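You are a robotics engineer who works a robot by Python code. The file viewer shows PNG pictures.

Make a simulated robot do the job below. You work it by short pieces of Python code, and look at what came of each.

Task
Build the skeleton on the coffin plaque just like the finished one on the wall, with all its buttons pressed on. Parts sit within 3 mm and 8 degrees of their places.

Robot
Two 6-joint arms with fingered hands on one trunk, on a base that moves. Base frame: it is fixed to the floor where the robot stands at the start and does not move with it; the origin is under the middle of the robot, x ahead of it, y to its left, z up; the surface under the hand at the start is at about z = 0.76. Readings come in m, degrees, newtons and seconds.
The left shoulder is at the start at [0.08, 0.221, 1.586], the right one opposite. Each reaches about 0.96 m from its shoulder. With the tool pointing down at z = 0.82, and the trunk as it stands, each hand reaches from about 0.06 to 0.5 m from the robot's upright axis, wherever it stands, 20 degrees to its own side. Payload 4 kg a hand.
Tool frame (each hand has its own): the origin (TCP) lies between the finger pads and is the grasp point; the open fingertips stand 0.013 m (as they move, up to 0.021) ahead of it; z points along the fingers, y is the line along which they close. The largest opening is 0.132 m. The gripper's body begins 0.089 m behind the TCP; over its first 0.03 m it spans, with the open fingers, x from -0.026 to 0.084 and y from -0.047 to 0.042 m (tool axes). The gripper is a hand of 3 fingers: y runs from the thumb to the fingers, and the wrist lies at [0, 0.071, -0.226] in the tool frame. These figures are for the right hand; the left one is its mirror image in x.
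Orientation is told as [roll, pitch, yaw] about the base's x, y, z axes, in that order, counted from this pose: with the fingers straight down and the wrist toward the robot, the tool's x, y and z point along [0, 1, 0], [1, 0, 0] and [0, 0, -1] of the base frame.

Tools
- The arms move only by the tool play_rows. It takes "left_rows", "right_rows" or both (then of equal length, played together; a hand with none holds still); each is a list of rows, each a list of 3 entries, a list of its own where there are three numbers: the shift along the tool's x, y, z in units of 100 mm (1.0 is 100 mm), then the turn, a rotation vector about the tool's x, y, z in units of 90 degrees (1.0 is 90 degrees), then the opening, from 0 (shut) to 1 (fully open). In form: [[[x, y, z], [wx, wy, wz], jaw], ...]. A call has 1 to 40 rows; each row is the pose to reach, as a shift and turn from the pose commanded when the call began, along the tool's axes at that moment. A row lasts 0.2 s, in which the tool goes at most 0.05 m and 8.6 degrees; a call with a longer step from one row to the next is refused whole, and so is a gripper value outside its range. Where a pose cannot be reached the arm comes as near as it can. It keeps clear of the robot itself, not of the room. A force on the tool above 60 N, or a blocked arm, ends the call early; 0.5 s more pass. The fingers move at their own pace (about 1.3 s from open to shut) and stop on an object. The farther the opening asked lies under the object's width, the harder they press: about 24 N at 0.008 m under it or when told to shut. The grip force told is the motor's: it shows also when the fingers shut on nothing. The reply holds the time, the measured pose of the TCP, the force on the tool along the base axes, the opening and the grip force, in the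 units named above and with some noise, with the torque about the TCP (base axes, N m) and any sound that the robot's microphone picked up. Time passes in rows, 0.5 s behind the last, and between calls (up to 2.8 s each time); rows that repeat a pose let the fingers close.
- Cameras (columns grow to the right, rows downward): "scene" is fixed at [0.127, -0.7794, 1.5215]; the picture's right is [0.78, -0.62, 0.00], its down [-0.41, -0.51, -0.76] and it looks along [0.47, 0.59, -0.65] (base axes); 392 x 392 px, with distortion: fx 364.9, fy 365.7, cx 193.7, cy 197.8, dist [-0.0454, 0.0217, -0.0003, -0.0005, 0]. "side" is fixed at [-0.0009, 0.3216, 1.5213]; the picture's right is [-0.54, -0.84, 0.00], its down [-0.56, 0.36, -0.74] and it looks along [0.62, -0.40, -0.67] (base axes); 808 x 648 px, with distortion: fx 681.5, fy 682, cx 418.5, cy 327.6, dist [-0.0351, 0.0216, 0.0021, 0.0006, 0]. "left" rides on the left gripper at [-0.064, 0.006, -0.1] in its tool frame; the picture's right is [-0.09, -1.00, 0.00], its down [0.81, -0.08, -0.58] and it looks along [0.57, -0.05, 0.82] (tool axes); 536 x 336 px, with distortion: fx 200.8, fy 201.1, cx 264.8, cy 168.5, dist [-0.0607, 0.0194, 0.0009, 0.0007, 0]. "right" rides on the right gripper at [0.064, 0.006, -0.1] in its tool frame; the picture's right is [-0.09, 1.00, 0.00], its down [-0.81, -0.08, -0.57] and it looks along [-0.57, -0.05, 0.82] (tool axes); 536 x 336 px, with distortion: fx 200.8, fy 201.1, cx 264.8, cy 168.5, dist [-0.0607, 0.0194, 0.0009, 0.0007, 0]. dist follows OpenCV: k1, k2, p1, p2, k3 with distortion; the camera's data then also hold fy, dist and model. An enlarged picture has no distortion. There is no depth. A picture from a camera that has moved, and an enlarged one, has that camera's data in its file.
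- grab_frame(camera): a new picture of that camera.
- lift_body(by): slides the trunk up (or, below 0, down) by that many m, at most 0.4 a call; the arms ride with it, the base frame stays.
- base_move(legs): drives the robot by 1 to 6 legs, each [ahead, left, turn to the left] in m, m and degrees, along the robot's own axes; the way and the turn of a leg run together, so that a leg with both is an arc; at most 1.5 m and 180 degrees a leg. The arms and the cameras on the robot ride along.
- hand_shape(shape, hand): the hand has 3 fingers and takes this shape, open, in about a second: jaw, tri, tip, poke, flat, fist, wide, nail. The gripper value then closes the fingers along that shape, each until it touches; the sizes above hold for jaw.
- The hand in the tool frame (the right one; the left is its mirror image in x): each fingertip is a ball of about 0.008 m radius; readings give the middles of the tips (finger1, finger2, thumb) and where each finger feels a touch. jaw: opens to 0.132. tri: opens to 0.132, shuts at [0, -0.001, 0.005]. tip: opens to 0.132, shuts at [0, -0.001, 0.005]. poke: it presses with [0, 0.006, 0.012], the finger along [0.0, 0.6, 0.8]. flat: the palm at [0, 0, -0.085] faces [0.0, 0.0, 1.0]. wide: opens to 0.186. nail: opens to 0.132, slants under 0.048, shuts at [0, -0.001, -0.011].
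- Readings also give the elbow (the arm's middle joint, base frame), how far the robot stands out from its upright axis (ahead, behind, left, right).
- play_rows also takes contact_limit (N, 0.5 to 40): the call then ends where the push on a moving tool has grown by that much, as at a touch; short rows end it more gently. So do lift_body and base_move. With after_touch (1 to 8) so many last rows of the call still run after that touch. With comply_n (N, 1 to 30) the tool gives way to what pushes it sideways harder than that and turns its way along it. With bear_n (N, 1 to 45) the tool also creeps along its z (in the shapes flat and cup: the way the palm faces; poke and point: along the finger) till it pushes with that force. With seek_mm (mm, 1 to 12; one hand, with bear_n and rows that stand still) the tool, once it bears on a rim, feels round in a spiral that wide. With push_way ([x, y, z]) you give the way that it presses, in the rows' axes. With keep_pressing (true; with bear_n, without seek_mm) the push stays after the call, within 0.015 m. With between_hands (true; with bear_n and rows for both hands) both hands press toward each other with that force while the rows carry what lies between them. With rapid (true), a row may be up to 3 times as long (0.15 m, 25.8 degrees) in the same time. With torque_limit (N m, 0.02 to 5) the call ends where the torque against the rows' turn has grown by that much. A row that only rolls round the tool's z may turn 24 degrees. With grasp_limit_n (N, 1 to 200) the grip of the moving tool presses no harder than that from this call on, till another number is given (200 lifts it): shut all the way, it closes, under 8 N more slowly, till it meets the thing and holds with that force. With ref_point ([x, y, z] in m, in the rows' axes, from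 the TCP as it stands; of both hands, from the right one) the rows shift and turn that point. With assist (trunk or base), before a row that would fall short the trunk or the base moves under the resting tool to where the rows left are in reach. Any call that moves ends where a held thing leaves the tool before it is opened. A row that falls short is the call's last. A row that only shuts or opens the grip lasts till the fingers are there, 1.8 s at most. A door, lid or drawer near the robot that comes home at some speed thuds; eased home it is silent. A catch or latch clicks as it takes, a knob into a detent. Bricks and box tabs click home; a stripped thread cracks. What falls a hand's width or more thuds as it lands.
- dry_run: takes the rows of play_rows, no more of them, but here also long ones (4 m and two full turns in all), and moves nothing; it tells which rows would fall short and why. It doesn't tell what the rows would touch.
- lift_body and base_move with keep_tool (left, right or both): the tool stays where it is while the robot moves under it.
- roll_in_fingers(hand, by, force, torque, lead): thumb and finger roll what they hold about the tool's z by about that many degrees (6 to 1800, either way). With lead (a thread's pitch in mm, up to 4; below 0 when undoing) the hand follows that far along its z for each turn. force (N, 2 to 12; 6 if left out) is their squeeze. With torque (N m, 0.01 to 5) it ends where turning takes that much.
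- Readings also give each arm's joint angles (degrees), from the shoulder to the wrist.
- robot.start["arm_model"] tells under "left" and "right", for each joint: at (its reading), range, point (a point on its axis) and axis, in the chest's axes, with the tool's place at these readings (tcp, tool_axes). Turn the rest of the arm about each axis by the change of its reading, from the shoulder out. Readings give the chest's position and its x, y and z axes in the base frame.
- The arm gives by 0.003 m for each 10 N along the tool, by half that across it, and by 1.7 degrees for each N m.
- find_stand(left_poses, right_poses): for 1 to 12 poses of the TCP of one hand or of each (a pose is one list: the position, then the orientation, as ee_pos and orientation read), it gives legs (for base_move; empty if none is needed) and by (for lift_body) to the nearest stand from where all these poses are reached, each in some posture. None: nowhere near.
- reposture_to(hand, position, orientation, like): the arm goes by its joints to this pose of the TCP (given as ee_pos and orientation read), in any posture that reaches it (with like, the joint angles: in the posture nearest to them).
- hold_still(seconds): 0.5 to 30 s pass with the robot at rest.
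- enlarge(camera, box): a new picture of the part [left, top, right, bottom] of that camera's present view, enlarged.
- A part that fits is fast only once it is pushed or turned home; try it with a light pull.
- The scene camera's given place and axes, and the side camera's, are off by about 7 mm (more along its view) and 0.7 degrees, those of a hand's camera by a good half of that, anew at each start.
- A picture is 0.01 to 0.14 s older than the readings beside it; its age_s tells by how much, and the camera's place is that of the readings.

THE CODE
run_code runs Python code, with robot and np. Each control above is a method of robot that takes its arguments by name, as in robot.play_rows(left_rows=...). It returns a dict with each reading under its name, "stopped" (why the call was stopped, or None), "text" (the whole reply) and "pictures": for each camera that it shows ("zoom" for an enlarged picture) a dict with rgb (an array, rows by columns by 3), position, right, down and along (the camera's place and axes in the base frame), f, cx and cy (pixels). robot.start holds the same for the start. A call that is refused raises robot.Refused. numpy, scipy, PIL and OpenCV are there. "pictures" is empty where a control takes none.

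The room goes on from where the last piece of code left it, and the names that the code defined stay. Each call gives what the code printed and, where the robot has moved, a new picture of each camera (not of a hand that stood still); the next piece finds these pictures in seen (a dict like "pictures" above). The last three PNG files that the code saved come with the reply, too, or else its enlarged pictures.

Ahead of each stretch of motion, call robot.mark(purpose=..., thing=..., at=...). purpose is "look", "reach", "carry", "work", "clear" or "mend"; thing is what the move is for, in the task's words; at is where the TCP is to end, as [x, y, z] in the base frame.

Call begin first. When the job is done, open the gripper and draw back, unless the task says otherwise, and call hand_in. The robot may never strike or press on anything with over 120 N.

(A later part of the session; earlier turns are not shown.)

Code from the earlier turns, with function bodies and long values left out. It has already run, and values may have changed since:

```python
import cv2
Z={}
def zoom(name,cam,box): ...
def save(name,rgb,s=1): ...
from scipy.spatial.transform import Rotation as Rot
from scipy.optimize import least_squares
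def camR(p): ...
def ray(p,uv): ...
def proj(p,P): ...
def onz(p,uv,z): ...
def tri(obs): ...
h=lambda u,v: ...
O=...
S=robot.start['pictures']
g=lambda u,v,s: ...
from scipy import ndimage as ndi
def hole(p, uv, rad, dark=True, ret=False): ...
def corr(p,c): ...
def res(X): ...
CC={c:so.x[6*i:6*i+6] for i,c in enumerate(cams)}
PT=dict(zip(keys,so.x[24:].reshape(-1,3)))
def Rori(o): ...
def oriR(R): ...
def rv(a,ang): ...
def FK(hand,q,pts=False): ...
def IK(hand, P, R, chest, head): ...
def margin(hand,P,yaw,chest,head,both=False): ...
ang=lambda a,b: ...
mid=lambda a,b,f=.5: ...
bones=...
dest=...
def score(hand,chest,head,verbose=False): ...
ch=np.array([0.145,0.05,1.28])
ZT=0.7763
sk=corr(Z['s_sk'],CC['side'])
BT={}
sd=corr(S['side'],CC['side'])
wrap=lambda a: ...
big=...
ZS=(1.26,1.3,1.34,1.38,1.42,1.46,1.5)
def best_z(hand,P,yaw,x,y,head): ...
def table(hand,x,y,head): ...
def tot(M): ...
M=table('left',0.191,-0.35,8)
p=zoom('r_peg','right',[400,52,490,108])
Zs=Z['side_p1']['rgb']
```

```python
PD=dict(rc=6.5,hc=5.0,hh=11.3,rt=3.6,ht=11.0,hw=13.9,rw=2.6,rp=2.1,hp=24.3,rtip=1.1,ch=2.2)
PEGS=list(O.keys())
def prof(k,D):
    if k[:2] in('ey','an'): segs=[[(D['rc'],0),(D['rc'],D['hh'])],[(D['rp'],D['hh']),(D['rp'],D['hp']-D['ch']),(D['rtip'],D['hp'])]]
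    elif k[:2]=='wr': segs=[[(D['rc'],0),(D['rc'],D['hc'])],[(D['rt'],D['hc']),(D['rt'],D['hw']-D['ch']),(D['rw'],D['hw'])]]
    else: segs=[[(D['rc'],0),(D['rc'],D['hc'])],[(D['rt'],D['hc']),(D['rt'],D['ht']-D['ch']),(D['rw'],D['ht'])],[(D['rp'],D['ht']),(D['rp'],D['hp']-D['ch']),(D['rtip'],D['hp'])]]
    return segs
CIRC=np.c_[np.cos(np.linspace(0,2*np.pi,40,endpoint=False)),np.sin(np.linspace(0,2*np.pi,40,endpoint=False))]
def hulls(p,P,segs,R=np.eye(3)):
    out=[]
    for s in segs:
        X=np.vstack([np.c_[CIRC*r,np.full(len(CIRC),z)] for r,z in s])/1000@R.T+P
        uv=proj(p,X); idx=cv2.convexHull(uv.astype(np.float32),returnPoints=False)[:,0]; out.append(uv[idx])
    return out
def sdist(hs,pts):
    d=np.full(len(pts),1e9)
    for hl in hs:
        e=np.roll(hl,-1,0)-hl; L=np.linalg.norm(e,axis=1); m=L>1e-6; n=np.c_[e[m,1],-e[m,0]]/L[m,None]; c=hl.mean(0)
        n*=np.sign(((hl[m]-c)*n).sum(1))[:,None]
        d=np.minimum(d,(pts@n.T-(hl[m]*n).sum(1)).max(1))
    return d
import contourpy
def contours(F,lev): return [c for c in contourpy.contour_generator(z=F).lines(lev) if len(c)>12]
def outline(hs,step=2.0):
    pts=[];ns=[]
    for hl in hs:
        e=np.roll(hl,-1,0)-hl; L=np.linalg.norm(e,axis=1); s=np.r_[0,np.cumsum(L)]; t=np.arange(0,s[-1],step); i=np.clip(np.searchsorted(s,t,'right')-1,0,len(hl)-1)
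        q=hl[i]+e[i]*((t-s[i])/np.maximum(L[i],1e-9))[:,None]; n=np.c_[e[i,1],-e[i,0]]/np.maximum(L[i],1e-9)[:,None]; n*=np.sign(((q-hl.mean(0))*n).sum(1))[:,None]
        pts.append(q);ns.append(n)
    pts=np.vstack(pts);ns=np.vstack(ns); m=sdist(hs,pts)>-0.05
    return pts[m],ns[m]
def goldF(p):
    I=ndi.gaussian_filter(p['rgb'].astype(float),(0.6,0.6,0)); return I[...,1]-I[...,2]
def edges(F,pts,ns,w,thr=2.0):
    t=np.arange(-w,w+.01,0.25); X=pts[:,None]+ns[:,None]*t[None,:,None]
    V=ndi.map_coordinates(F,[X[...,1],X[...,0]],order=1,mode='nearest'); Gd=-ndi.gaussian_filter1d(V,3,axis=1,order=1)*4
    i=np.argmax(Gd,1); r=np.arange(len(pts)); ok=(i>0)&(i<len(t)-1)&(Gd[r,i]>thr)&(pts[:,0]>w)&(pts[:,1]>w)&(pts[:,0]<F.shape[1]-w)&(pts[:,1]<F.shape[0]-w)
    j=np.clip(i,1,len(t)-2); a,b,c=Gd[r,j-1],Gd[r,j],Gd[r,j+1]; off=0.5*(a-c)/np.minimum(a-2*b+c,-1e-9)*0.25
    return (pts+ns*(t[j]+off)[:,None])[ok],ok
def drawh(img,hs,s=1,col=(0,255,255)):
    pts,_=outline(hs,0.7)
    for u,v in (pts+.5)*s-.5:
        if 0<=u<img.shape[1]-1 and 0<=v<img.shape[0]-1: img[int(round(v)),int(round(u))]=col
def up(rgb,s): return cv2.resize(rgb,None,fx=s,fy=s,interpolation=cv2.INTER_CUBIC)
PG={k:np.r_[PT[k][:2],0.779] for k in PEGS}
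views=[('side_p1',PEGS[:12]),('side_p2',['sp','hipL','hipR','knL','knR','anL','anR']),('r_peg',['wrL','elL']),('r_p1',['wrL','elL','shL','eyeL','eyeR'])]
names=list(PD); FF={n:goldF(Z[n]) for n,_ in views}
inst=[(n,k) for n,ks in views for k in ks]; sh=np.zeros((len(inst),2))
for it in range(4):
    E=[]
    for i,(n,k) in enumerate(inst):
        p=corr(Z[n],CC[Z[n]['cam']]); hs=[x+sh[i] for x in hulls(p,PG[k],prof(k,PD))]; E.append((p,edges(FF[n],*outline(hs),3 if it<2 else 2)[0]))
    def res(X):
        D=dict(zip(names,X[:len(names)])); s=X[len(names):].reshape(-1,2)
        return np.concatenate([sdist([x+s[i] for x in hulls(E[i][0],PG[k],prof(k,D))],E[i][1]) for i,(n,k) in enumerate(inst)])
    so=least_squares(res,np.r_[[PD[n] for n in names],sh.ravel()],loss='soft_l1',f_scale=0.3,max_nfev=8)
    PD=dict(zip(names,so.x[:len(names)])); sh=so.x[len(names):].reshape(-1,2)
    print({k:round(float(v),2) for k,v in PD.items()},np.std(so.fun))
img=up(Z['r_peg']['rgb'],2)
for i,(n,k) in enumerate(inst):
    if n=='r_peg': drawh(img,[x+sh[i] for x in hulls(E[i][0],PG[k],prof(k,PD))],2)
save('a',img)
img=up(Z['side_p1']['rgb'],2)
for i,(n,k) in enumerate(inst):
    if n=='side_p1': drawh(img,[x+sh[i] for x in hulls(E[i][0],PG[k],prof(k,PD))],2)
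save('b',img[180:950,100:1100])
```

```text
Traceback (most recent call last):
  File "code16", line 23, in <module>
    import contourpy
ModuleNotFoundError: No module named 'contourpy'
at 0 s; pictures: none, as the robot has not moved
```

```python
def outline(hs,step=2.0):
    pts=[];ns=[]
    for hl in hs:
        e=np.roll(hl,-1,0)-hl; L=np.linalg.norm(e,axis=1); s=np.r_[0,np.cumsum(L)]; t=np.arange(0,s[-1],step); i=np.clip(np.searchsorted(s,t,'right')-1,0,len(hl)-1)
        q=hl[i]+e[i]*((t-s[i])/np.maximum(L[i],1e-9))[:,None]; n=np.c_[e[i,1],-e[i,0]]/np.maximum(L[i],1e-9)[:,None]; n*=np.sign(((q-hl.mean(0))*n).sum(1))[:,None]
        pts.append(q);ns.append(n)
    pts=np.vstack(pts);ns=np.vstack(ns); m=sdist(hs,pts)>-0.05
    return pts[m],ns[m]
def goldF(p):
    I=ndi.gaussian_filter(p['rgb'].astype(float),(0.6,0.6,0)); return I[...,1]-I[...,2]
def edges(F,pts,ns,w,thr=2.0):
    t=np.arange(-w,w+.01,0.25); X=pts[:,None]+ns[:,None]*t[None,:,None]
    V=ndi.map_coordinates(F,[X[...,1],X[...,0]],order=1,mode='nearest'); Gd=-ndi.gaussian_filter1d(V,3,axis=1,order=1)*4
    i=np.argmax(Gd,1); r=np.arange(len(pts)); ok=(i>0)&(i<len(t)-1)&(Gd[r,i]>thr)&(pts[:,0]>w)&(pts[:,1]>w)&(pts[:,0]<F.shape[1]-w)&(pts[:,1]<F.shape[0]-w)
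    j=np.clip(i,1,len(t)-2); a,b,c=Gd[r,j-1],Gd[r,j],Gd[r,j+1]; off=0.5*(a-c)/np.minimum(a-2*b+c,-1e-9)*0.25
    return (pts+ns*(t[j]+off)[:,None])[ok],ok
def drawh(img,hs,s=1,col=(0,255,255)):
    pts,_=outline(hs,0.7)
    for u,v in (pts+.5)*s-.5:
        if 0<=u<img.shape[1]-1 and 0<=v<img.shape[0]-1: img[int(round(v)),int(round(u))]=col
def up(rgb,s): return cv2.resize(rgb,None,fx=s,fy=s,interpolation=cv2.INTER_CUBIC)
PG={k:np.r_[PT[k][:2],0.779] for k in PEGS}
views=[('side_p1',PEGS[:12]),('side_p2',['sp','hipL','hipR','knL','knR','anL','anR']),('r_peg',['wrL','elL']),('r_p1',['wrL','elL','shL','eyeL','eyeR'])]
names=list(PD); FF={n:goldF(Z[n]) for n,_ in views}
inst=[(n,k) for n,ks in views for k in ks]; sh=np.zeros((len(inst),2))
for it in range(4):
    E=[]
    for i,(n,k) in enumerate(inst):
        p=corr(Z[n],CC[Z[n]['cam']]); hs=[x+sh[i] for x in hulls(p,PG[k],prof(k,PD))]; E.append((p,edges(FF[n],*outline(hs),3 if it<2 else 2)[0]))
    def res(X):
        D=dict(zip(names,X[:len(names)])); s=X[len(names):].reshape(-1,2)
        return np.concatenate([sdist([x+s[i] for x in hulls(E[i][0],PG[k],prof(k,D))],E[i][1]) for i,(n,k) in enumerate(inst)])
    so=least_squares(res,np.r_[[PD[n] for n in names],sh.ravel()],loss='soft_l1',f_scale=0.3,max_nfev=8)
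    PD=dict(zip(names,so.x[:len(names)])); sh=so.x[len(names):].reshape(-1,2)
    print({k:round(float(v),2) for k,v in PD.items()},np.std(so.fun))
img=up(Z['r_peg']['rgb'],2)
for i,(n,k) in enumerate(inst):
    if n=='r_peg': drawh(img,[x+sh[i] for x in hulls(E[i][0],PG[k],prof(k,PD))],2)
save('a',img)
img=up(Z['side_p1']['rgb'],2)
for i,(n,k) in enumerate(inst):
    if n=='side_p1': drawh(img,[x+sh[i] for x in hulls(E[i][0],PG[k],prof(k,PD))],2)
save('b',img[180:950,100:1100])
```

```text
{'rc': 6.23, 'hc': 5.25, 'hh': 11.28, 'rt': 3.51, 'ht': 10.86, 'hw': 13.38, 'rw': 2.87, 'rp': 1.85, 'hp': 23.69, 'rtip': 0.88, 'ch': 1.51} 0.3140723571280148
{'rc': 6.25, 'hc': 5.15, 'hh': 11.16, 'rt': 3.48, 'ht': 10.68, 'hw': 13.09, 'rw': 2.89, 'rp': 1.84, 'hp': 23.34, 'rtip': 1.06, 'ch': 1.28} 0.39694687477946505
{'rc': 6.26, 'hc': 5.14, 'hh': 11.15, 'rt': 3.49, 'ht': 10.67, 'hw': 13.08, 'rw': 2.89, 'rp': 1.84, 'hp': 23.37, 'rtip': 1.02, 'ch': 1.29} 0.2320670341701465
{'rc': 6.26, 'hc': 5.13, 'hh': 11.15, 'rt': 3.49, 'ht': 10.68, 'hw': 13.09, 'rw': 2.89, 'rp': 1.84, 'hp': 23.37, 'rtip': 1.02, 'ch': 1.3} 0.23130071608835115
at 0 s; pictures: a.png, b.png
```

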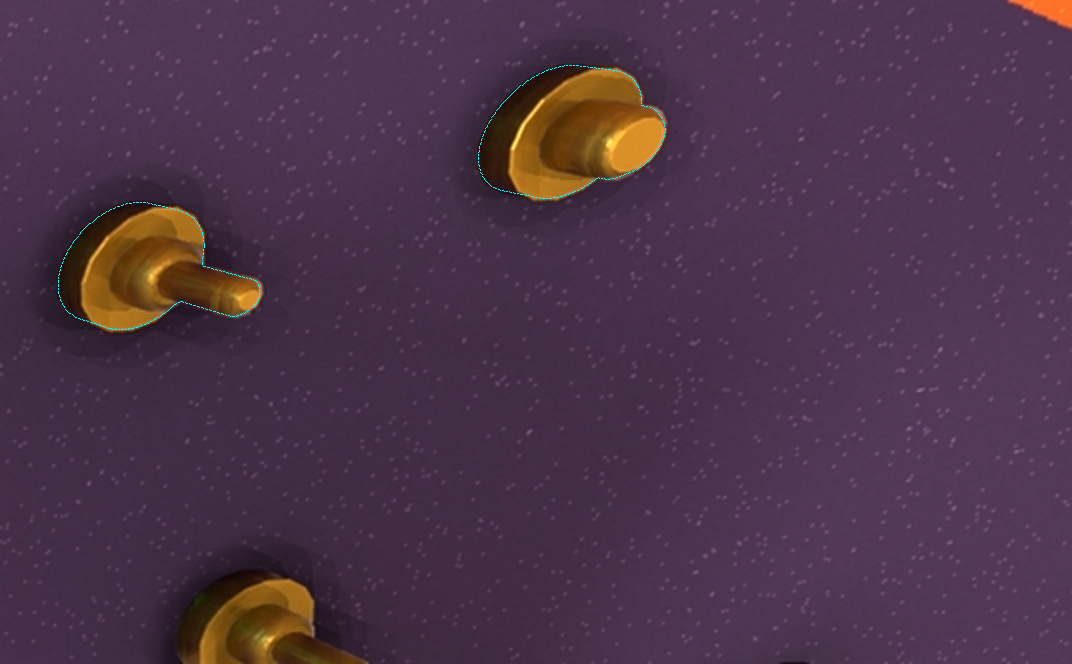

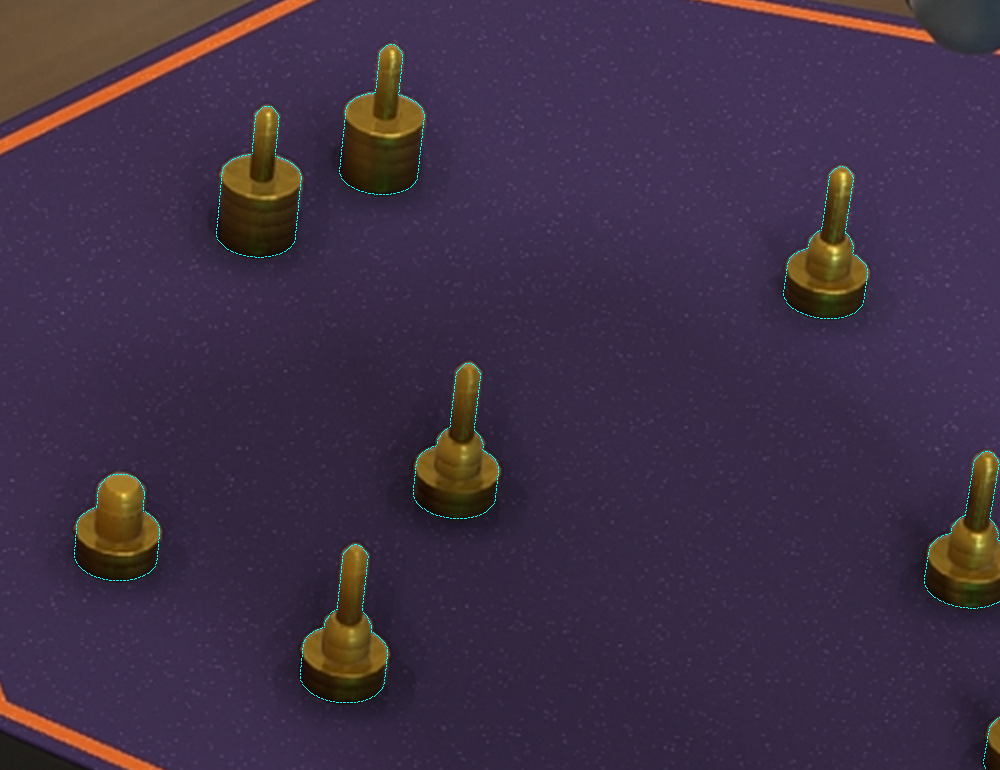

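```python
def standxy(y): return np.array([0.424-0.143*y-0.285,y])
YS=(0.15,0.1,0.05,0.0,-0.05,-0.1,-0.15,-0.2,-0.25,-0.3)
def mg(P,yaw,y,z,zs=(0.775,0.83)): return min(margin('right',np.r_[P[:2],zz],yaw,np.r_[standxy(y),z],8)[0] for zz in zs)
def row(name,P,yaw,zs=(0.775,0.83)):
    s=''
    for z in (1.36,1.42,1.48): s+=' |'+' '.join('%3d'%max(-9,mg(P,yaw,y,z,zs)) for y in YS)
    print('%-5s %4d'%(name,wrap(yaw)),s)
print('           '+(' |'+' '.join('%3d'%(y*100) for y in YS))*3)
for k,v in bones.items():
    for s in (90,-90): row(k,mid(*v),ang(*v)+s)
for k,v in dest.items():
    for s in (90,-90): row(k,mid(*v),ang(*v)+s,(0.785,0.83))
for k,(p0,a0,p1,a1) in big.items():
    for s in (90,-90): row(k+'0',p0,a0+s); row(k+'1',p1,a1+s,(0.785,0.83))
```

```text
| 15  10   5   0  -5 -10 -15 -20 -25 -30 | 15  10   5   0  -5 -10 -15 -20 -25 -30 | 15  10   5   0  -5 -10 -15 -20 -25 -30
th1    -74  |  9  13  17  21  25  30  35  20  -7  -9 | 16  20  24  28  33  28   9  -9  -9  -9 | 25  28  24  16   4  -9  -9  -9  -9  -9
th1    105  | 11   8   6   5   5   6  -9  -9  -9  -9 | 18  16  14  13   5  -9  -9  -9  -9  -9 | 27  20   6  -9  -9  -9  -9  -9  -9  -9
th2    -79  |  7  12  17  22  26  30  34  38  39  38 | 14  19  25  29  34  38  42  46  45  22 | 22  27  32  37  42  46  50  38  12  -9
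th2    100  |  1  -3  -6  -9  -9  -9  -9  -7  -4  -9 |  8   4   0  -1  -2  -3  -1  -2  -9  -9 | 16  12   9   6   5   6  -8  -9  -9  -9
ua1    -77  | 11  15  20  24  29  33  37  41  42  12 | 18  23  28  32  37  41  45  41  12  -9 | 26  31  36  40  45  49  28   2  -9  -9
ua1    102  | -1  -4  -6  -8  -8  -7  -5  -9  -9  -9 |  6   3   0   0   0   1  -8  -9  -9  -9 | 14  11   9   8   9  -9  -9  -9  -9  -9
ua2    -81  | 32  37  28   4  -9  -9  -9  -9  -9  -9 | 32  15  -6  -9  -9  -9  -9  -9  -9  -9 | -7  -9  -9  -9  -9  -9  -9  -9  -9  -9
ua2     98  |  4  -9  -9  -9  -9  -9  -9  -9  -9  -9 | -9  -9  -9  -9  -9  -9  -9  -9  -9  -9 | -9  -9  -9  -9  -9  -9  -9  -9  -9  -9
sh1   -132  | 14   9   3  -1  -6  -4   0  -9  -9  -9 | 17  11   5   0  -6  -4  -9  -9  -9  -9 | 21  14   7   0  -5  -9  -9  -9  -9  -9
sh1     47  | -9  -9  -9  -9  -9  -9  -9  -9  -9  -9 | -6  -9  -9  -9  -9  -9  -9  -9  -9  -9 | -9  -9  -9  -9  -9  -9  -9  -9  -9  -9
sh2    104  | -7  -9  -9  -9  -9  -8  -3  -9  -9  -9 |  0  -2  -3  -3  -2   1  -9  -9  -9  -9 |  8   6   5   5  -1  -9  -9  -9  -9  -9
sh2    -75  | 16  21  25  29  33  37  40  38  25  -9 | 24  29  33  37  41  45  45  25  -9  -9 | 32  37  41  46  50  43  17  -9  -9  -9
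fa1   -174  | 33  35  34  33  34  36  23  -9  -9  -9 | 37  43  42  41  42  26  -9  -9  -9  -9 | 43  49  50  50  20  -9  -9  -9  -9  -9
fa1      5  | -9  -9  -9  -8  -2  -6  -9  -9  -9  -9 | -9  -8  -4   0  -7  -9  -9  -9  -9  -9 | -3   0   5  -9  -9  -9  -9  -9  -9  -9
fa2     12  | -9  -9  -9  -9  -9  -9  -9  -9  -9  -9 | -9  -9  -9  -9  -9  -9  -9  -9  -9  -9 | -9  -9  -9  -9  -9  -9  -9  -9  -9  -9
fa2   -167  |  7  13  19  25  26  -3  -9  -9  -9  -9 |  9  16  23  17  -8  -9  -9  -9  -9  -9 | 12  16  -2  -9  -9  -9  -9  -9  -9  -9
thL   -117  | 10   8   8   9  10  13  16  20  25  29 |  4  16  15  16  18  20  24  28  33  38 | -9  -2  24  24  26  28  32  36  41  46
thL     62  | 23  17  13   8   4   0  -4  -9  -9  -9 | 29  25  20  16  11   7   2  -1  -5  -8 | -9  15  29  24  19  15  10   6   3   0
thR    -62  | -9  -9  -8  -9  -9  -9  -9  -9  -9  -9 | -9  -9  -9  -3  -7  -9  -9  -8  -6  -3 | -9  -9  -9  -9  -3   1   0   0   2   5
thR    117  | 14  17  20  23  28  33  34  30  26  22 | 18  20  23  27  32  38  43  39  34  29 | -9  14  28  32  37  43  49  47  42  37
uaL   -147  | 11  37  36  36  37  38  33  27  21  14 | -9   8  34  45  46  44  37  31  24  17 | -9  -9  -5  18  37  45  43  36  29  21
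uaL     32  | -9  -9  -2   0  -5  -9  -9  -9  -9  -9 | -9  -9  -9  -9  -2   0  -2  -5  -6  -7 | -9  -9  -9  -9  -9  -9  -9  -9  -9  -9
uaR    -22  | -9  -9  -9  -9  -9  -9  -9  -9  -9  -9 | -9  -9  -9  -9  -9  -9  -9  -9  -5  -6 | -9  -9  -9  -9  -9  -9  -9  -9  -9  -9
uaR    157  | -9   2   6   1  -4  -6   0   5  11  17 | -9  -9  -1   2  -3  -6   0   7  13  21 | -9  -9  -9  -9  -2  -5   1   9  17  25
shL    -52  | -9  -9  -9  -9  -9  -9  -9  -9  -9  -9 | -5  -9  -9  -9  -9  -9  -9  -9  -6  -2 | -9  -9  -2  -5  -6  -6  -4  -1   1   6
shL    127  |  2   6  11  17  24  28  27  26  23  17 |  4   8  14  21  28  36  36  35  31  25 |  6  11  17  25  33  42  46  45  39  33
shR    -90  | -9  -3  -8  -9  -9  -9  -9  -7  -3   1 | -9  -9   0  -2  -3  -3  -2   0   4   9 | -9  -9  -9   7   5   4   6   8  12  16
shR     89  | 39  40  36  32  29  25  20  16  10   5 | 34  46  45  41  37  33  28  23  18  12 | -5  26  48  49  45  41  36  31  25  20
faL    102  | 30  40  35  31  27  23  19  16  12  10 | -3  18  35  39  34  30  27  23  20  17 | -9  -9  -4  10  19  25  27  26  21  12
faL    -77  | -9  -9   3   2   2   3   5   7  10  14 | -9  -9  -9  -7  11  11  13  15  18  22 | -9  -9  -9  -9  -9  -9   4  12  17  19
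faR    -76  | -9  -9  -9  -9  -7  -1  -3  -3  -2   0 | -9  -9  -9  -9  -9  -9   5   5   5   7 | -9  -9  -9  -9  -9  -9  -9  -1  15  16
faR    103  | -9  -5  25  45  40  36  31  27  23  19 | -9  -9  -8  19  41  44  39  35  31  27 | -9  -9  -9  -9   4  22  37  43  39  35
rib0    10  | -9  -9  -9  -9  -9  -9  -9  -9  -9  -6 | -9  -5  -7  -9  -9  -8  -7  -8  -9  -9 | -9  -9  -9  -9  -9  -9  -9  -9  -9  -9
rib1    97  | -2  26  40  35  30  26  22  18  14  10 | -9  -7  17  36  38  34  29  25  21  18 | -9  -9  -9  -2  15  27  36  34  30  26
rib0  -169  | 20  14   7   0  -6  -2   4  10  16  22 | 23  16   9   1  -6  -1   5  13  20  26 | 28  20  12   3  -5   0   8  16  24  26
rib1   -82  | -9  -9  -9   4   1   1   2   3   6   9 | -9  -9  -9  -9  -2  10  10  11  13  16 | -9  -9  -9  -9  -9  -9   3  18  22  25
pel0   -11  | -9  -9  -9  -9  -9  -9  -8  -3   3  -9 | -9  -9  -9  -9  -6  -2   1  -8  -9  -9 | -1  -1   0   1  -4  -9  -9  -9  -9  -9
pel1    97  | 40  42  37  33  28  24  20  16  11   7 |  7  34  45  41  36  32  28  23  19  15 | -9  -4  19  39  45  40  36  31  27  22
pel0   168  |  6  13  20  27  33  37  36  35  35  36 |  8  16  24  31  38  44  44  43  36   8 | 11  20  28  36  43  46  44  22  -3  -9
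pel1   -82  | -9  -9  -1  -4  -5  -4  -3   0   2   5 | -9  -9  -9   5   3   3   4   6   9  13 | -9  -9  -9  -9   2  12  13  14  17  21
sk0    -43  | -9  -9  -9  -9  -9  -9  -8  -3   1   5 | -9  -9  -9  -9  -9  -5   0   3   8  13 | -8  -8  -7  -4  -1   2   7  11  16  21
sk1     97  | -9  -9  -9  -6  11  23  29  25  21  19 | -9  -9  -9  -9  -9  -9  -2   4   6   3 | -9  -9  -9  -9  -9  -9  -9  -9  -9  -9
sk0    136  | 16  24  25  24  25  22  16  12   8   5 | 19  28  34  33  34  30  24  19  15  13 | 23  33  43  44  44  37  32  27  23  21
sk1    -82  | -9  -9  -9  -9  -9  -9  -2  14  16  17 | -9  -9  -9  -9  -9  -9  -9  -9  -7   1 | -9  -9  -9  -9  -9  -9  -9  -9  -9  -9
at 0 s; pictures: none, as the robot has not moved
```

```python
LOG=[]
robot.mark(purpose='reach',thing='thigh bone',at=[0.565,0.04,0.78])
r=robot.hand_shape(shape='nail',hand='right'); LOG.append(r); print(r['text'])
p=zoom('h1','side',[535,130,665,265]); save('a',p['rgb'])
p=zoom('h2','scene',[195,160,275,240]); save('b',p['rgb'],2)
```

```text
t: 0.9
left_ee_pos: [0.6, 0.2202, 0.9646]
left_orientation: [0.1, 0.1, 0.0]
left_contact_force: [0.0, -0.1, -2.2]
left_ft_torque: [0.0, -0.04, 0.0]
left_opening: 0.132
left_grasp_force: 0.0
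left_shape: jaw
left_fingertips: [[-0.0124, 0.0742, 0.005], [0.012, 0.0746, 0.0055], [-0.0001, -0.0749, 0.0041]]
left_joint angles: [0.0, 39.4, 0.0, 35.2, 0.0, -114.5, 0.0]
left_elbow: [0.3468, 0.2209, 1.3187]
right_ee_pos: [0.5718, -0.3675, 0.9657]
right_orientation: [-0.1, 0.1, 0.0]
right_contact_force: [-0.4, 1.2, 0.4]
right_ft_torque: [-0.03, 0.01, 0.02]
right_opening: 0.1319
right_grasp_force: 0.0
right_shape: nail
right_fingertips: [[0.0119, 0.0741, 0.0049], [-0.0117, 0.0739, 0.005], [0.0004, -0.0748, 0.0036]]
right_joint angles: [14.6, 36.4, 0.0, 40.8, -10.4, -115.8, -15.9]
right_elbow: [0.324, -0.2881, 1.3047]
trunk travel left (down, up): [-0.838, 0.002]
robot x, y, heading: [0.0007, 0.0018, -0.0]
stands out: [0.726, 0.29, 0.292, 0.415]
chest position: [0.0059, -0.0004, 1.5862]
chest axes: [[1.0, 0.0, -0.0035], [0.0, 1.0, 0.0004], [0.0035, -0.0004, 1.0]]
at 1 s; pictures: scene, side, a.png, b.png
```

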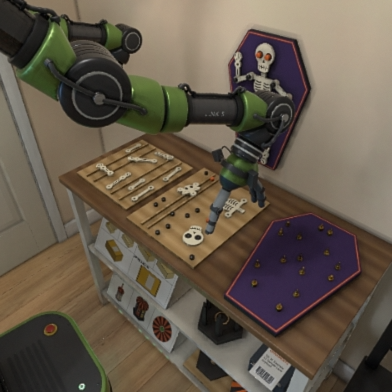

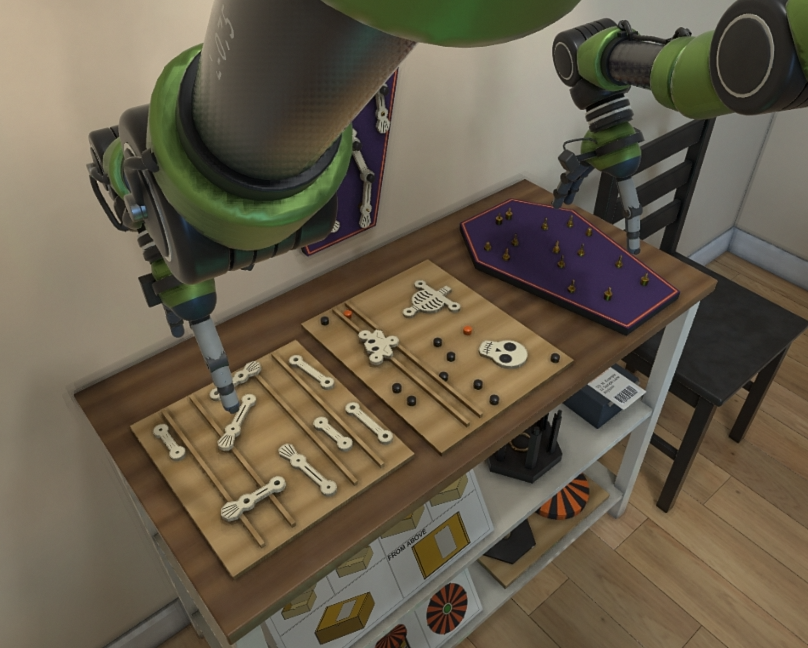

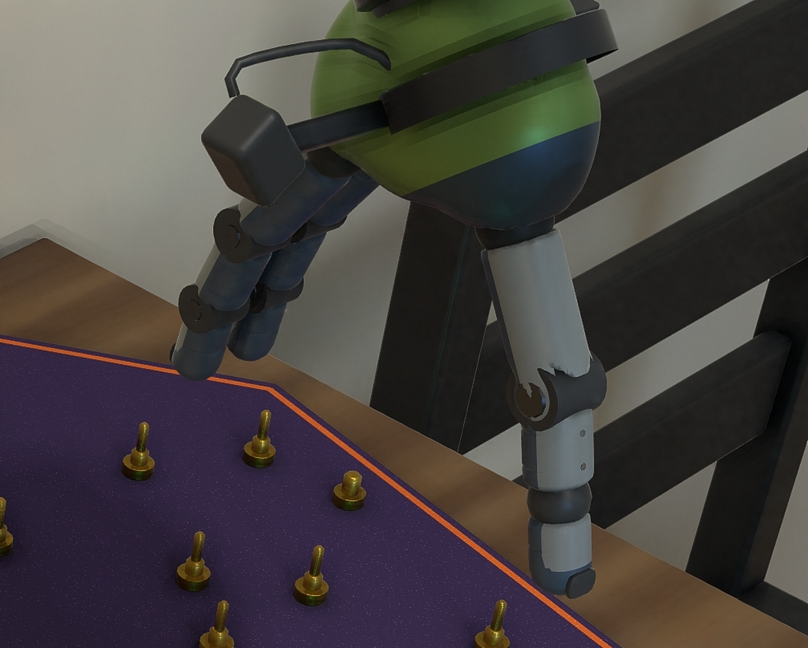

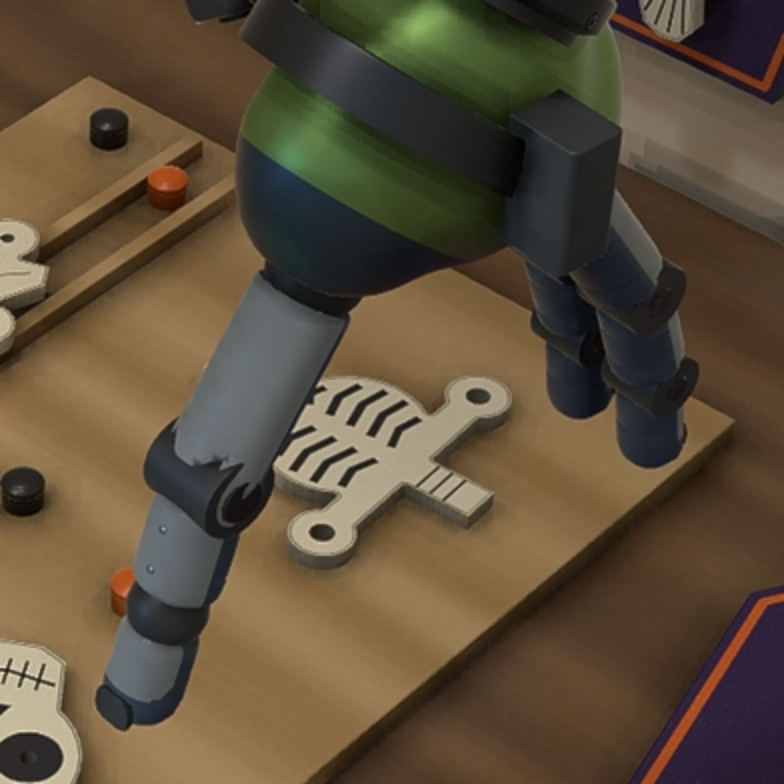

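```python
for n,uv in [('white leg',(494,79)),('door a',(290,157)),('door b',(430,152)),('leg2',(450,148))]: print(n,onz(S['left'],uv,0.0))
ST={'r':r}
CMD={hd:(np.array(robot.start[hd+'_ee_pos']),Rori([0,0,0])) for hd in ('left','right')}
def meas(hd='right',r=None):
    r=r or ST['r']; return np.array(r[hd+'_ee_pos']),Rori(r[hd+'_orientation'])
def chest(r=None):
    r=r or ST['r']; return np.array(r['chest position']),r['robot x, y, heading'][2]
def torows(hd,poses,jaws):
    P0,Rc=CMD[hd]; jaws=np.broadcast_to(jaws,len(poses))
    return [[(Rc.T@(P-P0)*10).round(5).tolist(),(Rot.from_matrix(Rc.T@R).as_rotvec()/(np.pi/2)).round(5).tolist(),float(np.clip(j,0,1))] for (P,R),j in zip(poses,jaws)]
def angd(A,B): return np.degrees(np.linalg.norm(Rot.from_matrix(A.T@B).as_rotvec()))
def resample(dense,vmax=0.04,wmax=7.5,n=None,ease=True):
    c=np.r_[0,np.cumsum([max(np.linalg.norm(b[0]-a[0])/vmax,angd(a[1],b[1])/wmax,1e-9) for a,b in zip(dense,dense[1:])])]
    n=n or int(np.ceil(c[-1]+(1.6 if ease else 0)-1e-6)); n=max(n,1)
    w=np.ones(n)
    if ease and n>=4: w[0]=.5;w[-1]=.3;w[-2]=.65
    s=np.cumsum(w)/w.sum()*c[-1]; out=[]
    for x in s:
        i=min(np.searchsorted(c,x-1e-9),len(c)-1); i=max(i,1); f=np.clip((x-c[i-1])/(c[i]-c[i-1]),0,1); a,b=dense[i-1],dense[i]
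        out.append((a[0]*(1-f)+b[0]*f,a[1]@Rot.from_rotvec(Rot.from_matrix(a[1].T@b[1]).as_rotvec()*f).as_matrix()))
    return out
def fkw(hd,q,ch=None):
    c,hdg=ch or chest(); Rc=rv([0,0,1],np.radians(hdg)); P,R=FK(hd,q); return c+Rc@P,Rc@R
def qof(hd,P,R,ch=None):
    c,hdg=ch or chest(); s,D=IK(hd,P,R,c,hdg); return s[0][0] if s else None
def slerp(a,b,f): return (a[0]*(1-f)+b[0]*f,a[1]@Rot.from_rotvec(Rot.from_matrix(a[1].T@b[1]).as_rotvec()*f).as_matrix())
def show(r,hd='right'):
    print('t',r['t'],'stop',r['stopped'],'pos',r[hd+'_ee_pos'],'ori',r[hd+'_orientation'],'F',r[hd+'_contact_force'],'open',r[hd+'_opening'],'grip',r[hd+'_grasp_force'],'chest',r['chest position'][2])
    known=('t:','left_','right_','trunk','robot x','stands','chest')
    for l in r['text'].split('\n'):
        if not l.startswith(known) or 'touch' in l or 'mean' in l: print('   >',l)
qL0=qof('left',*CMD['left']); qL1=np.array([68,5,0,112,0,-105,0.])
dl=[fkw('left',qL0+(qL1-qL0)*f) for f in np.linspace(0,1,60)]
A=np.r_[standxy(0.07),1.41]; print(A, dl[-1][0],[round(d[0][2],2) for d in dl[::6]], fkw('left',qL1,(A,8))[0])
Pt=np.array([0.565,0.04,0.87]); Ppre=rv([0,0,1],np.radians(-8))@((Pt-A)*[1,1,0]); Ppre[2]=Pt[2]+1.586-1.41
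tgt=(Ppre,Rori([0,0,-79-8])); print(Ppre,qof('right',*tgt))
dr=[slerp(CMD['right'],tgt,f) for f in np.linspace(0,1,60)]
print([np.round(qof('right',*d)) for d in dr[::8]])
pl=resample(dl); pr=resample(dr,n=len(pl)); print(len(pl),len(resample(dr)))
jr=np.linspace(1,0.022/0.132,len(pr)+1)[1:]
print(robot.dry_run(left_rows=torows('left',pl,1),right_rows=torows('right',pr,jr))['text'])
```

```text
white leg [-0.5798  0.2366  0.    ]
door a [0.3871 0.8023 0.    ]
door b [-0.4933  0.6794  0.    ]
leg2 [-0.6069  0.6389  0.    ]
[0.129 0.07  1.41 ] [0.2792 0.7092 1.1437] [np.float64(0.96), np.float64(0.97), np.float64(0.97), np.float64(0.98), np.float64(1.0), np.float64(1.02), np.float64(1.04), np.float64(1.06), np.float64(1.09), np.float64(1.12)] [0.3009 0.8107 0.9675]
[ 0.4276 -0.0904  1.046 ] [ -9.6512  -3.3311   0.     109.7363  40.3748 -98.2549 105.6705]
[array([  15.,   38.,    0.,   38.,  -10., -114.,  -16.]), array([  13.,   30.,    0.,   53.,   -1., -123.,   -1.]), array([  11.,   24.,    0.,   65.,   10., -128.,   16.]), array([   9.,   18.,    0.,   75.,   22., -128.,   35.]), array([   6.,   13.,    0.,   84.,   31., -125.,   53.]), array([   3.,    7.,    0.,   93.,   38., -119.,   70.]), array([  -2.,    3.,    0.,  101.,   41., -111.,   85.]), array([  -7.,   -2.,    0.,  107.,   41., -102.,  100.])]
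19 14
right hand would fall short: row 1, 2, 3, 4, 5, 6, 7, 8, 9, 10, 11, 12, 13, 14, 15, 16, 17, 18, 19 (row 1: joint 5 at its end (1 is at the shoulder); short by 0.009 m and 2.0 degrees; another posture of the arm reaches the last pose; with assist the robot looks for a place from which the rows are in reach)
left fingertips at the last pose, as now bent (base frame): [[0.307, 0.751, 1.201], [0.285, 0.76, 1.201], [0.261, 0.67, 1.084]]
right fingertips at the last pose, as now bent (base frame): [[0.442, -0.163, 1.043], [0.418, -0.164, 1.043], [0.423, -0.015, 1.044]]
at 1 s; pictures: scene, side
```

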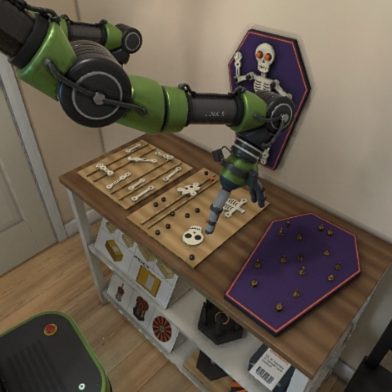

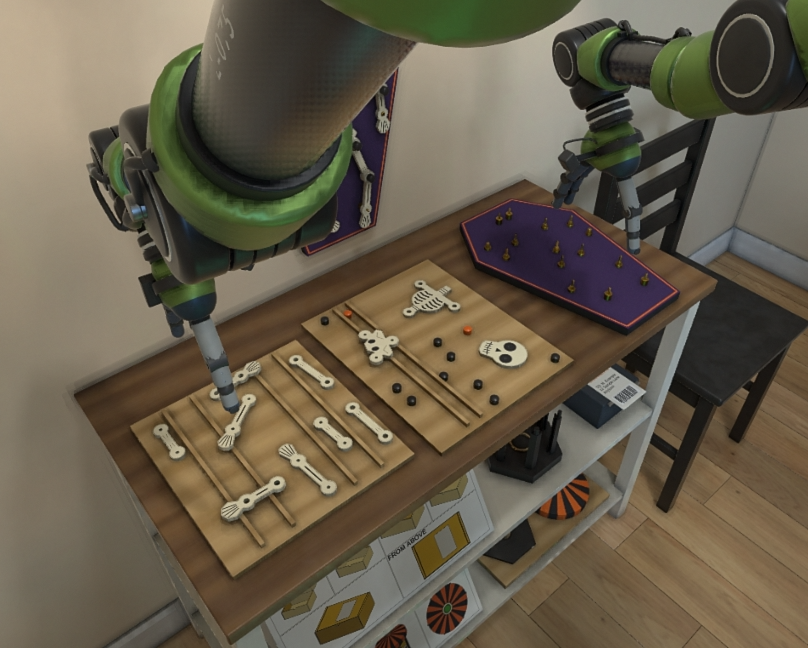

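```python
def jpath(hd,a,b,n=60,ch=None,qa=None,qb=None):
    qa=qof(hd,*a,ch) if qa is None else qa; qb=qof(hd,*b,ch) if qb is None else qb
    return [fkw(hd,qa+(qb-qa)*f,ch) for f in np.linspace(0,1,n)]
qL1=np.array([33,-15,0,130,0,-105,0.])
dl=jpath('left',CMD['left'],None,qb=qL1); print(np.array([d[0] for d in dl[::10]+dl[-1:]]))
for y,z in ((0.07,1.36),(-0.22,1.36)):
    P,R=fkw('left',qL1,(np.r_[standxy(y),z],8)); print(P,P+R@[0,0.08,0.01],P+R@[0,-0.08,0.01])
qa=qof('right',*CMD['right']); qb=qof('right',*tgt)
dr=[fkw('right',qa+(qb-qa)*f+np.array([0,0,0,0,0,6,0])*np.sin(np.pi*f**.5)) for f in np.linspace(0,1,60)]
print(np.array([d[0] for d in dr[::10]+dr[-1:]]))
n=max(len(resample(dl)),len(resample(dr))); pl=resample(dl,n=n); pr=resample(dr,n=n); print(n)
jr=np.linspace(1,0.024/0.132,n+1)[1:]
print(robot.dry_run(left_rows=torows('left',pl,1),right_rows=torows('right',pr,jr))['text'])
```

```text
[[0.6002 0.2199 0.9649]
 [0.6008 0.2708 0.9557]
 [0.5858 0.3197 0.9613]
 [0.5565 0.3633 0.9822]
 [0.5149 0.3985 1.0183]
 [0.4635 0.4232 1.069 ]
 [0.4116 0.4349 1.1266]]
[0.4701 0.5575 0.9004] [0.5145 0.5962 0.9554] [0.4373 0.5288 0.8326]
[0.5116 0.2675 0.9004] [0.556  0.3062 0.9554] [0.4788 0.2388 0.8326]
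[[ 0.5723 -0.3672  0.966 ]
 [ 0.6149 -0.3347  0.9565]
 [ 0.6155 -0.2918  0.9625]
 [ 0.5924 -0.2438  0.9742]
 [ 0.5503 -0.1918  0.991 ]
 [ 0.4922 -0.1376  1.0153]
 [ 0.4284 -0.0899  1.0462]]
16
every row is in reach
left fingertips at the last pose, as now bent (base frame): [[0.459, 0.454, 1.182], [0.446, 0.474, 1.182], [0.372, 0.411, 1.068]]
right fingertips at the last pose, as now bent (base frame): [[0.443, -0.162, 1.043], [0.419, -0.163, 1.043], [0.423, -0.014, 1.044]]
at 1 s; pictures: scene, side
```

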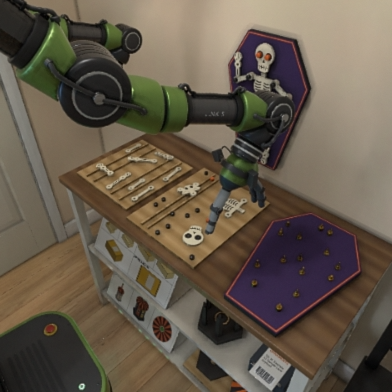

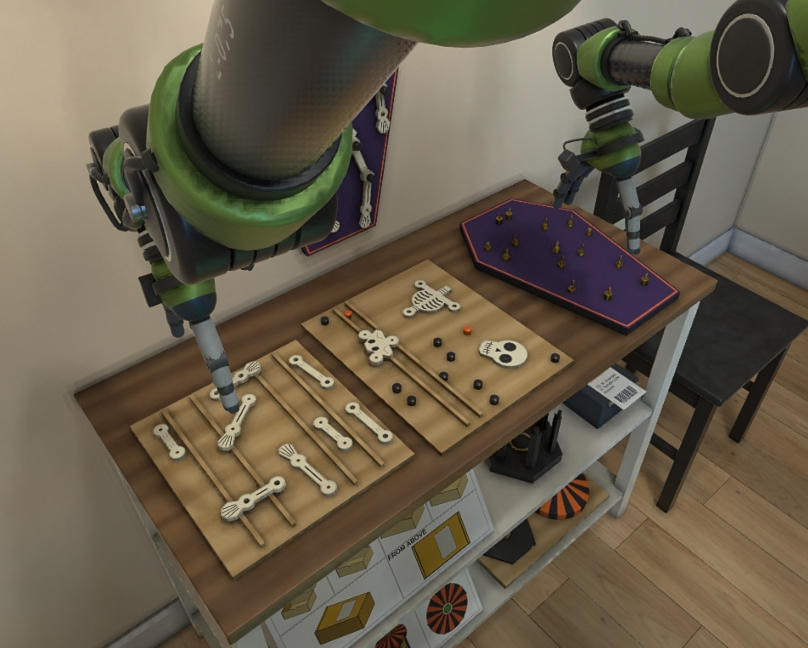

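```python
SIZE={'right':(536,336),'left':(536,336),'side':(808,648),'scene':(392,392)}
NOW={}
def shot(cam,uv,k=6):
    W,Hh=SIZE[cam]; w,hh=W/k,Hh/k; l=np.clip(uv[0]-w/2,0,W-w); t=np.clip(uv[1]-hh/2,0,Hh-hh)
    r=robot.enlarge(camera=cam,box=[int(round(l)),int(round(t)),int(round(l+w)),int(round(t+hh))]); p=dict(r['pictures']['zoom']); p['cam']=cam; p['st']=len(LOG); return p
def frame(cam):
    p=dict(robot.grab_frame(camera=cam)['pictures'][cam]); p['cam']=cam; p['st']=len(LOG); return p
f0=frame('right'); print(f0['position'],f0['along'])
V0={}
for k in PEGS:
    if k in('shR','elR'): continue
    V0[k]=shot('right',proj(corr(f0,CC['right']),PG[k]+[0,0,0.01])[0])
V0s=[shot('scene',uv,5) for uv in [(285,235),(325,235),(300,265),(265,275),(290,300),(325,268)]]
robot.mark(purpose='reach',thing='thigh bone',at=[0.565,0.04,0.78])
r=robot.play_rows(left_rows=torows('left',pl,1),right_rows=torows('right',pr,jr)); LOG.append(r); ST['r']=r
CMD['left']=pl[-1];CMD['right']=pr[-1]
print(r['text']); print(CMD['right'][0],oriR(CMD['right'][1]))
p=zoom('wall1','side',[270,0,440,270]); save('a',p['rgb'])
p=zoom('wall2','scene',[195,15,335,180]); save('b',p['rgb'],2)
p=shot('right',(265,185),2.2); save('c',p['rgb'],2)
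```

```text
[ 0.5767 -0.3014  1.0661] [-0.0545 -0.5716 -0.8187]
t: 5.5
left_ee_pos: [0.4092, 0.4361, 1.1286]
left_orientation: [-0.2, -50.2, 33.3]
left_contact_force: [0.0, -0.8, 0.5]
left_ft_torque: [-0.03, 0.01, 0.01]
left_opening: 0.132
left_grasp_force: 0.1
left_shape: jaw
left_fingertips: [[-0.0124, 0.0742, 0.005], [0.012, 0.0746, 0.0055], [-0.0001, -0.0749, 0.0041]]
left_joint angles: [33.5, -15.3, 0.0, 130.9, 0.3, -105.3, -0.3]
left_elbow: [0.0263, 0.1842, 1.213]
right_ee_pos: [0.4262, -0.0888, 1.0469]
right_orientation: [0.2, -0.1, -86.9]
right_contact_force: [-0.7, 0.9, 0.8]
right_ft_torque: [-0.02, 0.02, 0.02]
right_opening: 0.0233
right_grasp_force: 0.0
right_shape: nail
right_fingertips: [[0.0115, 0.021, -0.0102], [-0.0122, 0.0204, -0.0103], [0.0003, -0.0205, -0.0108]]
right_joint angles: [-9.9, -3.4, 0.0, 110.5, 40.2, -98.5, 106.1]
right_elbow: [0.0968, -0.2154, 1.21]
left joints allow a turn about the tool's z of: [130.0, -100.0]
right joints allow a turn about the tool's z of: [60.0, -20.0]
trunk travel left (down, up): [-0.838, 0.002]
robot x, y, heading: [0.0007, 0.0018, -0.0]
stands out: [0.516, 0.29, 0.486, 0.303]
chest position: [0.0019, 0.0001, 1.5855]
chest axes: [[1.0, 0.0, -0.0013], [0.0, 1.0, -0.0003], [0.0013, 0.0003, 1.0]]
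[ 0.4284 -0.0899  1.0462] [  0.2098   0.1579 -87.0165]
at 6 s; pictures: scene, right, left, side, a.png, b.png, c.png
```

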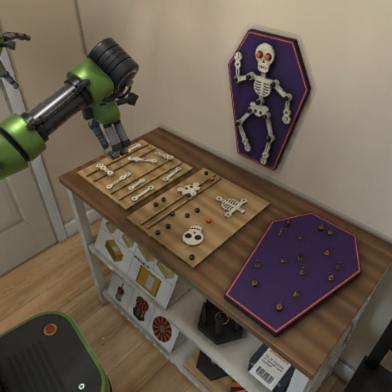

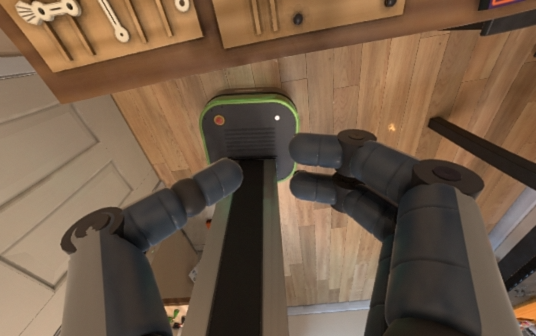

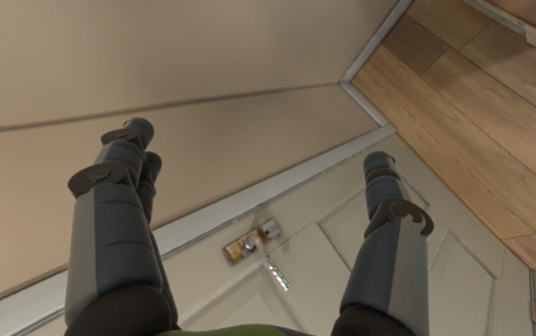

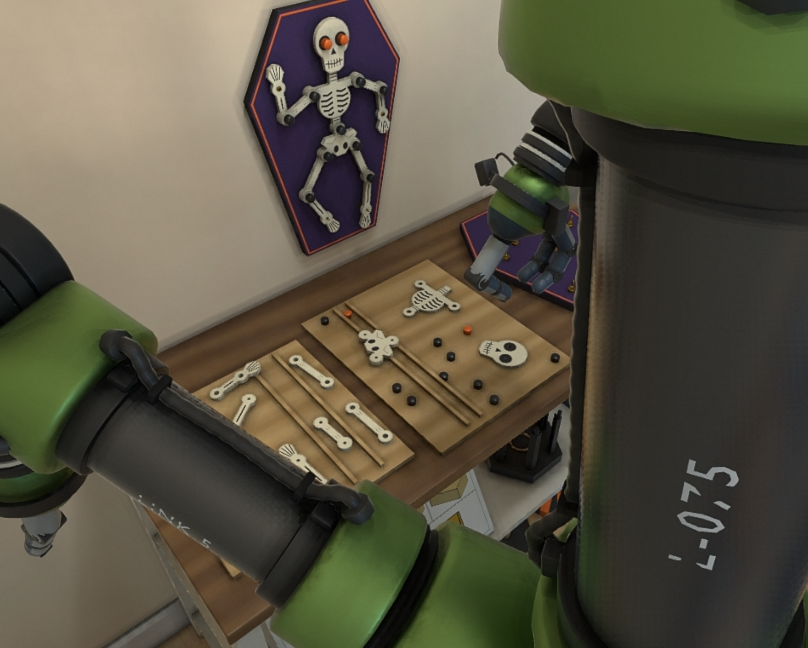

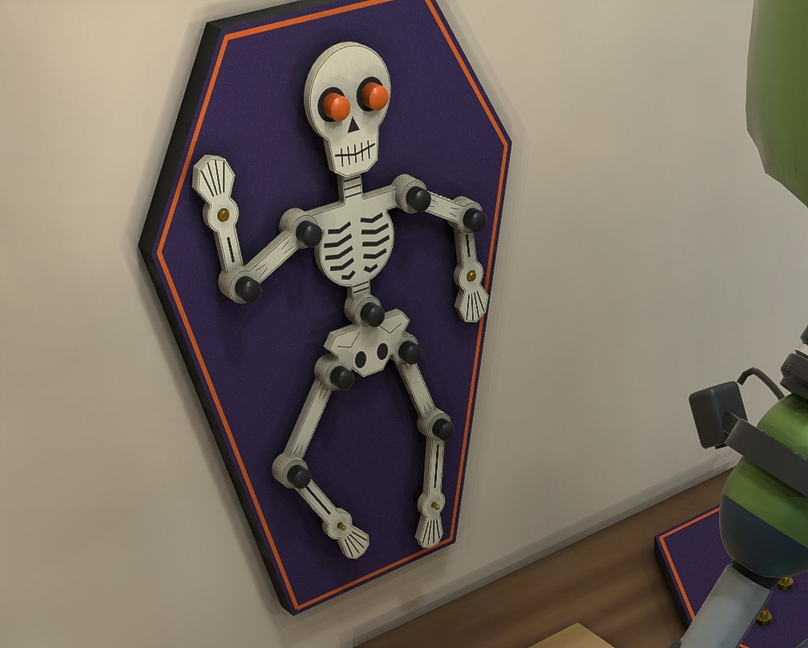

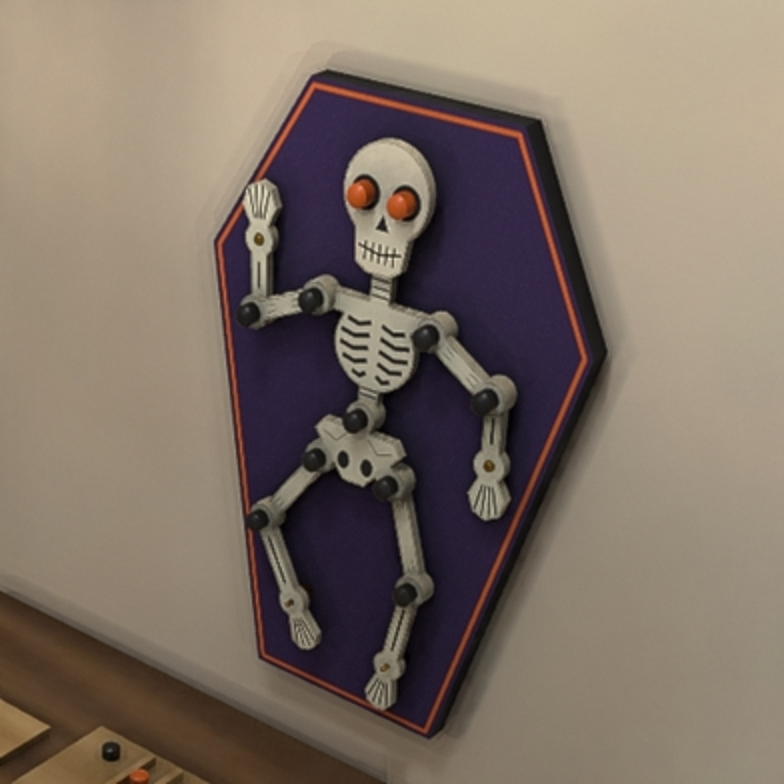

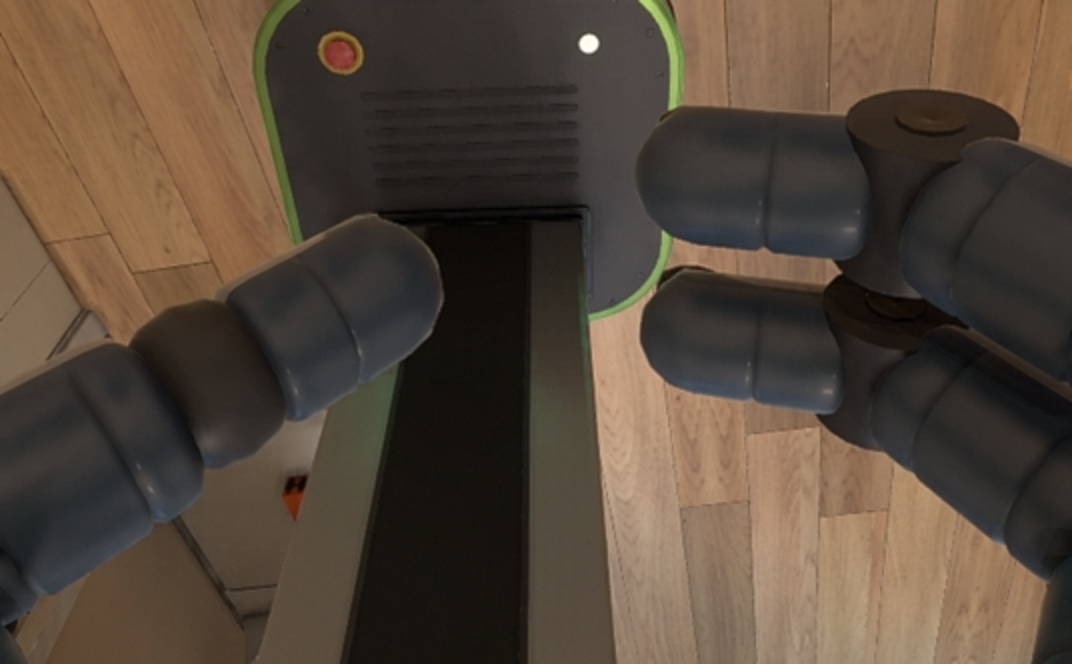

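```python
p=zoom('n1','side',[455,215,590,320]); save('a',p['rgb'],1.3)
p=zoom('n2','scene',[80,105,146,171]); save('b',p['rgb'],2.5)
p=zoom('wall3','side',[270,60,400,170]); save('c',p['rgb'],1.3)
p=zoom('s_fa2','side',[190,335,320,440])
f1=frame('right'); V1=[shot('right',uv,4) for uv in [(60,40),(160,40),(300,40),(400,30)]]
```

```text
at 6 s; pictures: a.png, b.png, c.png
```

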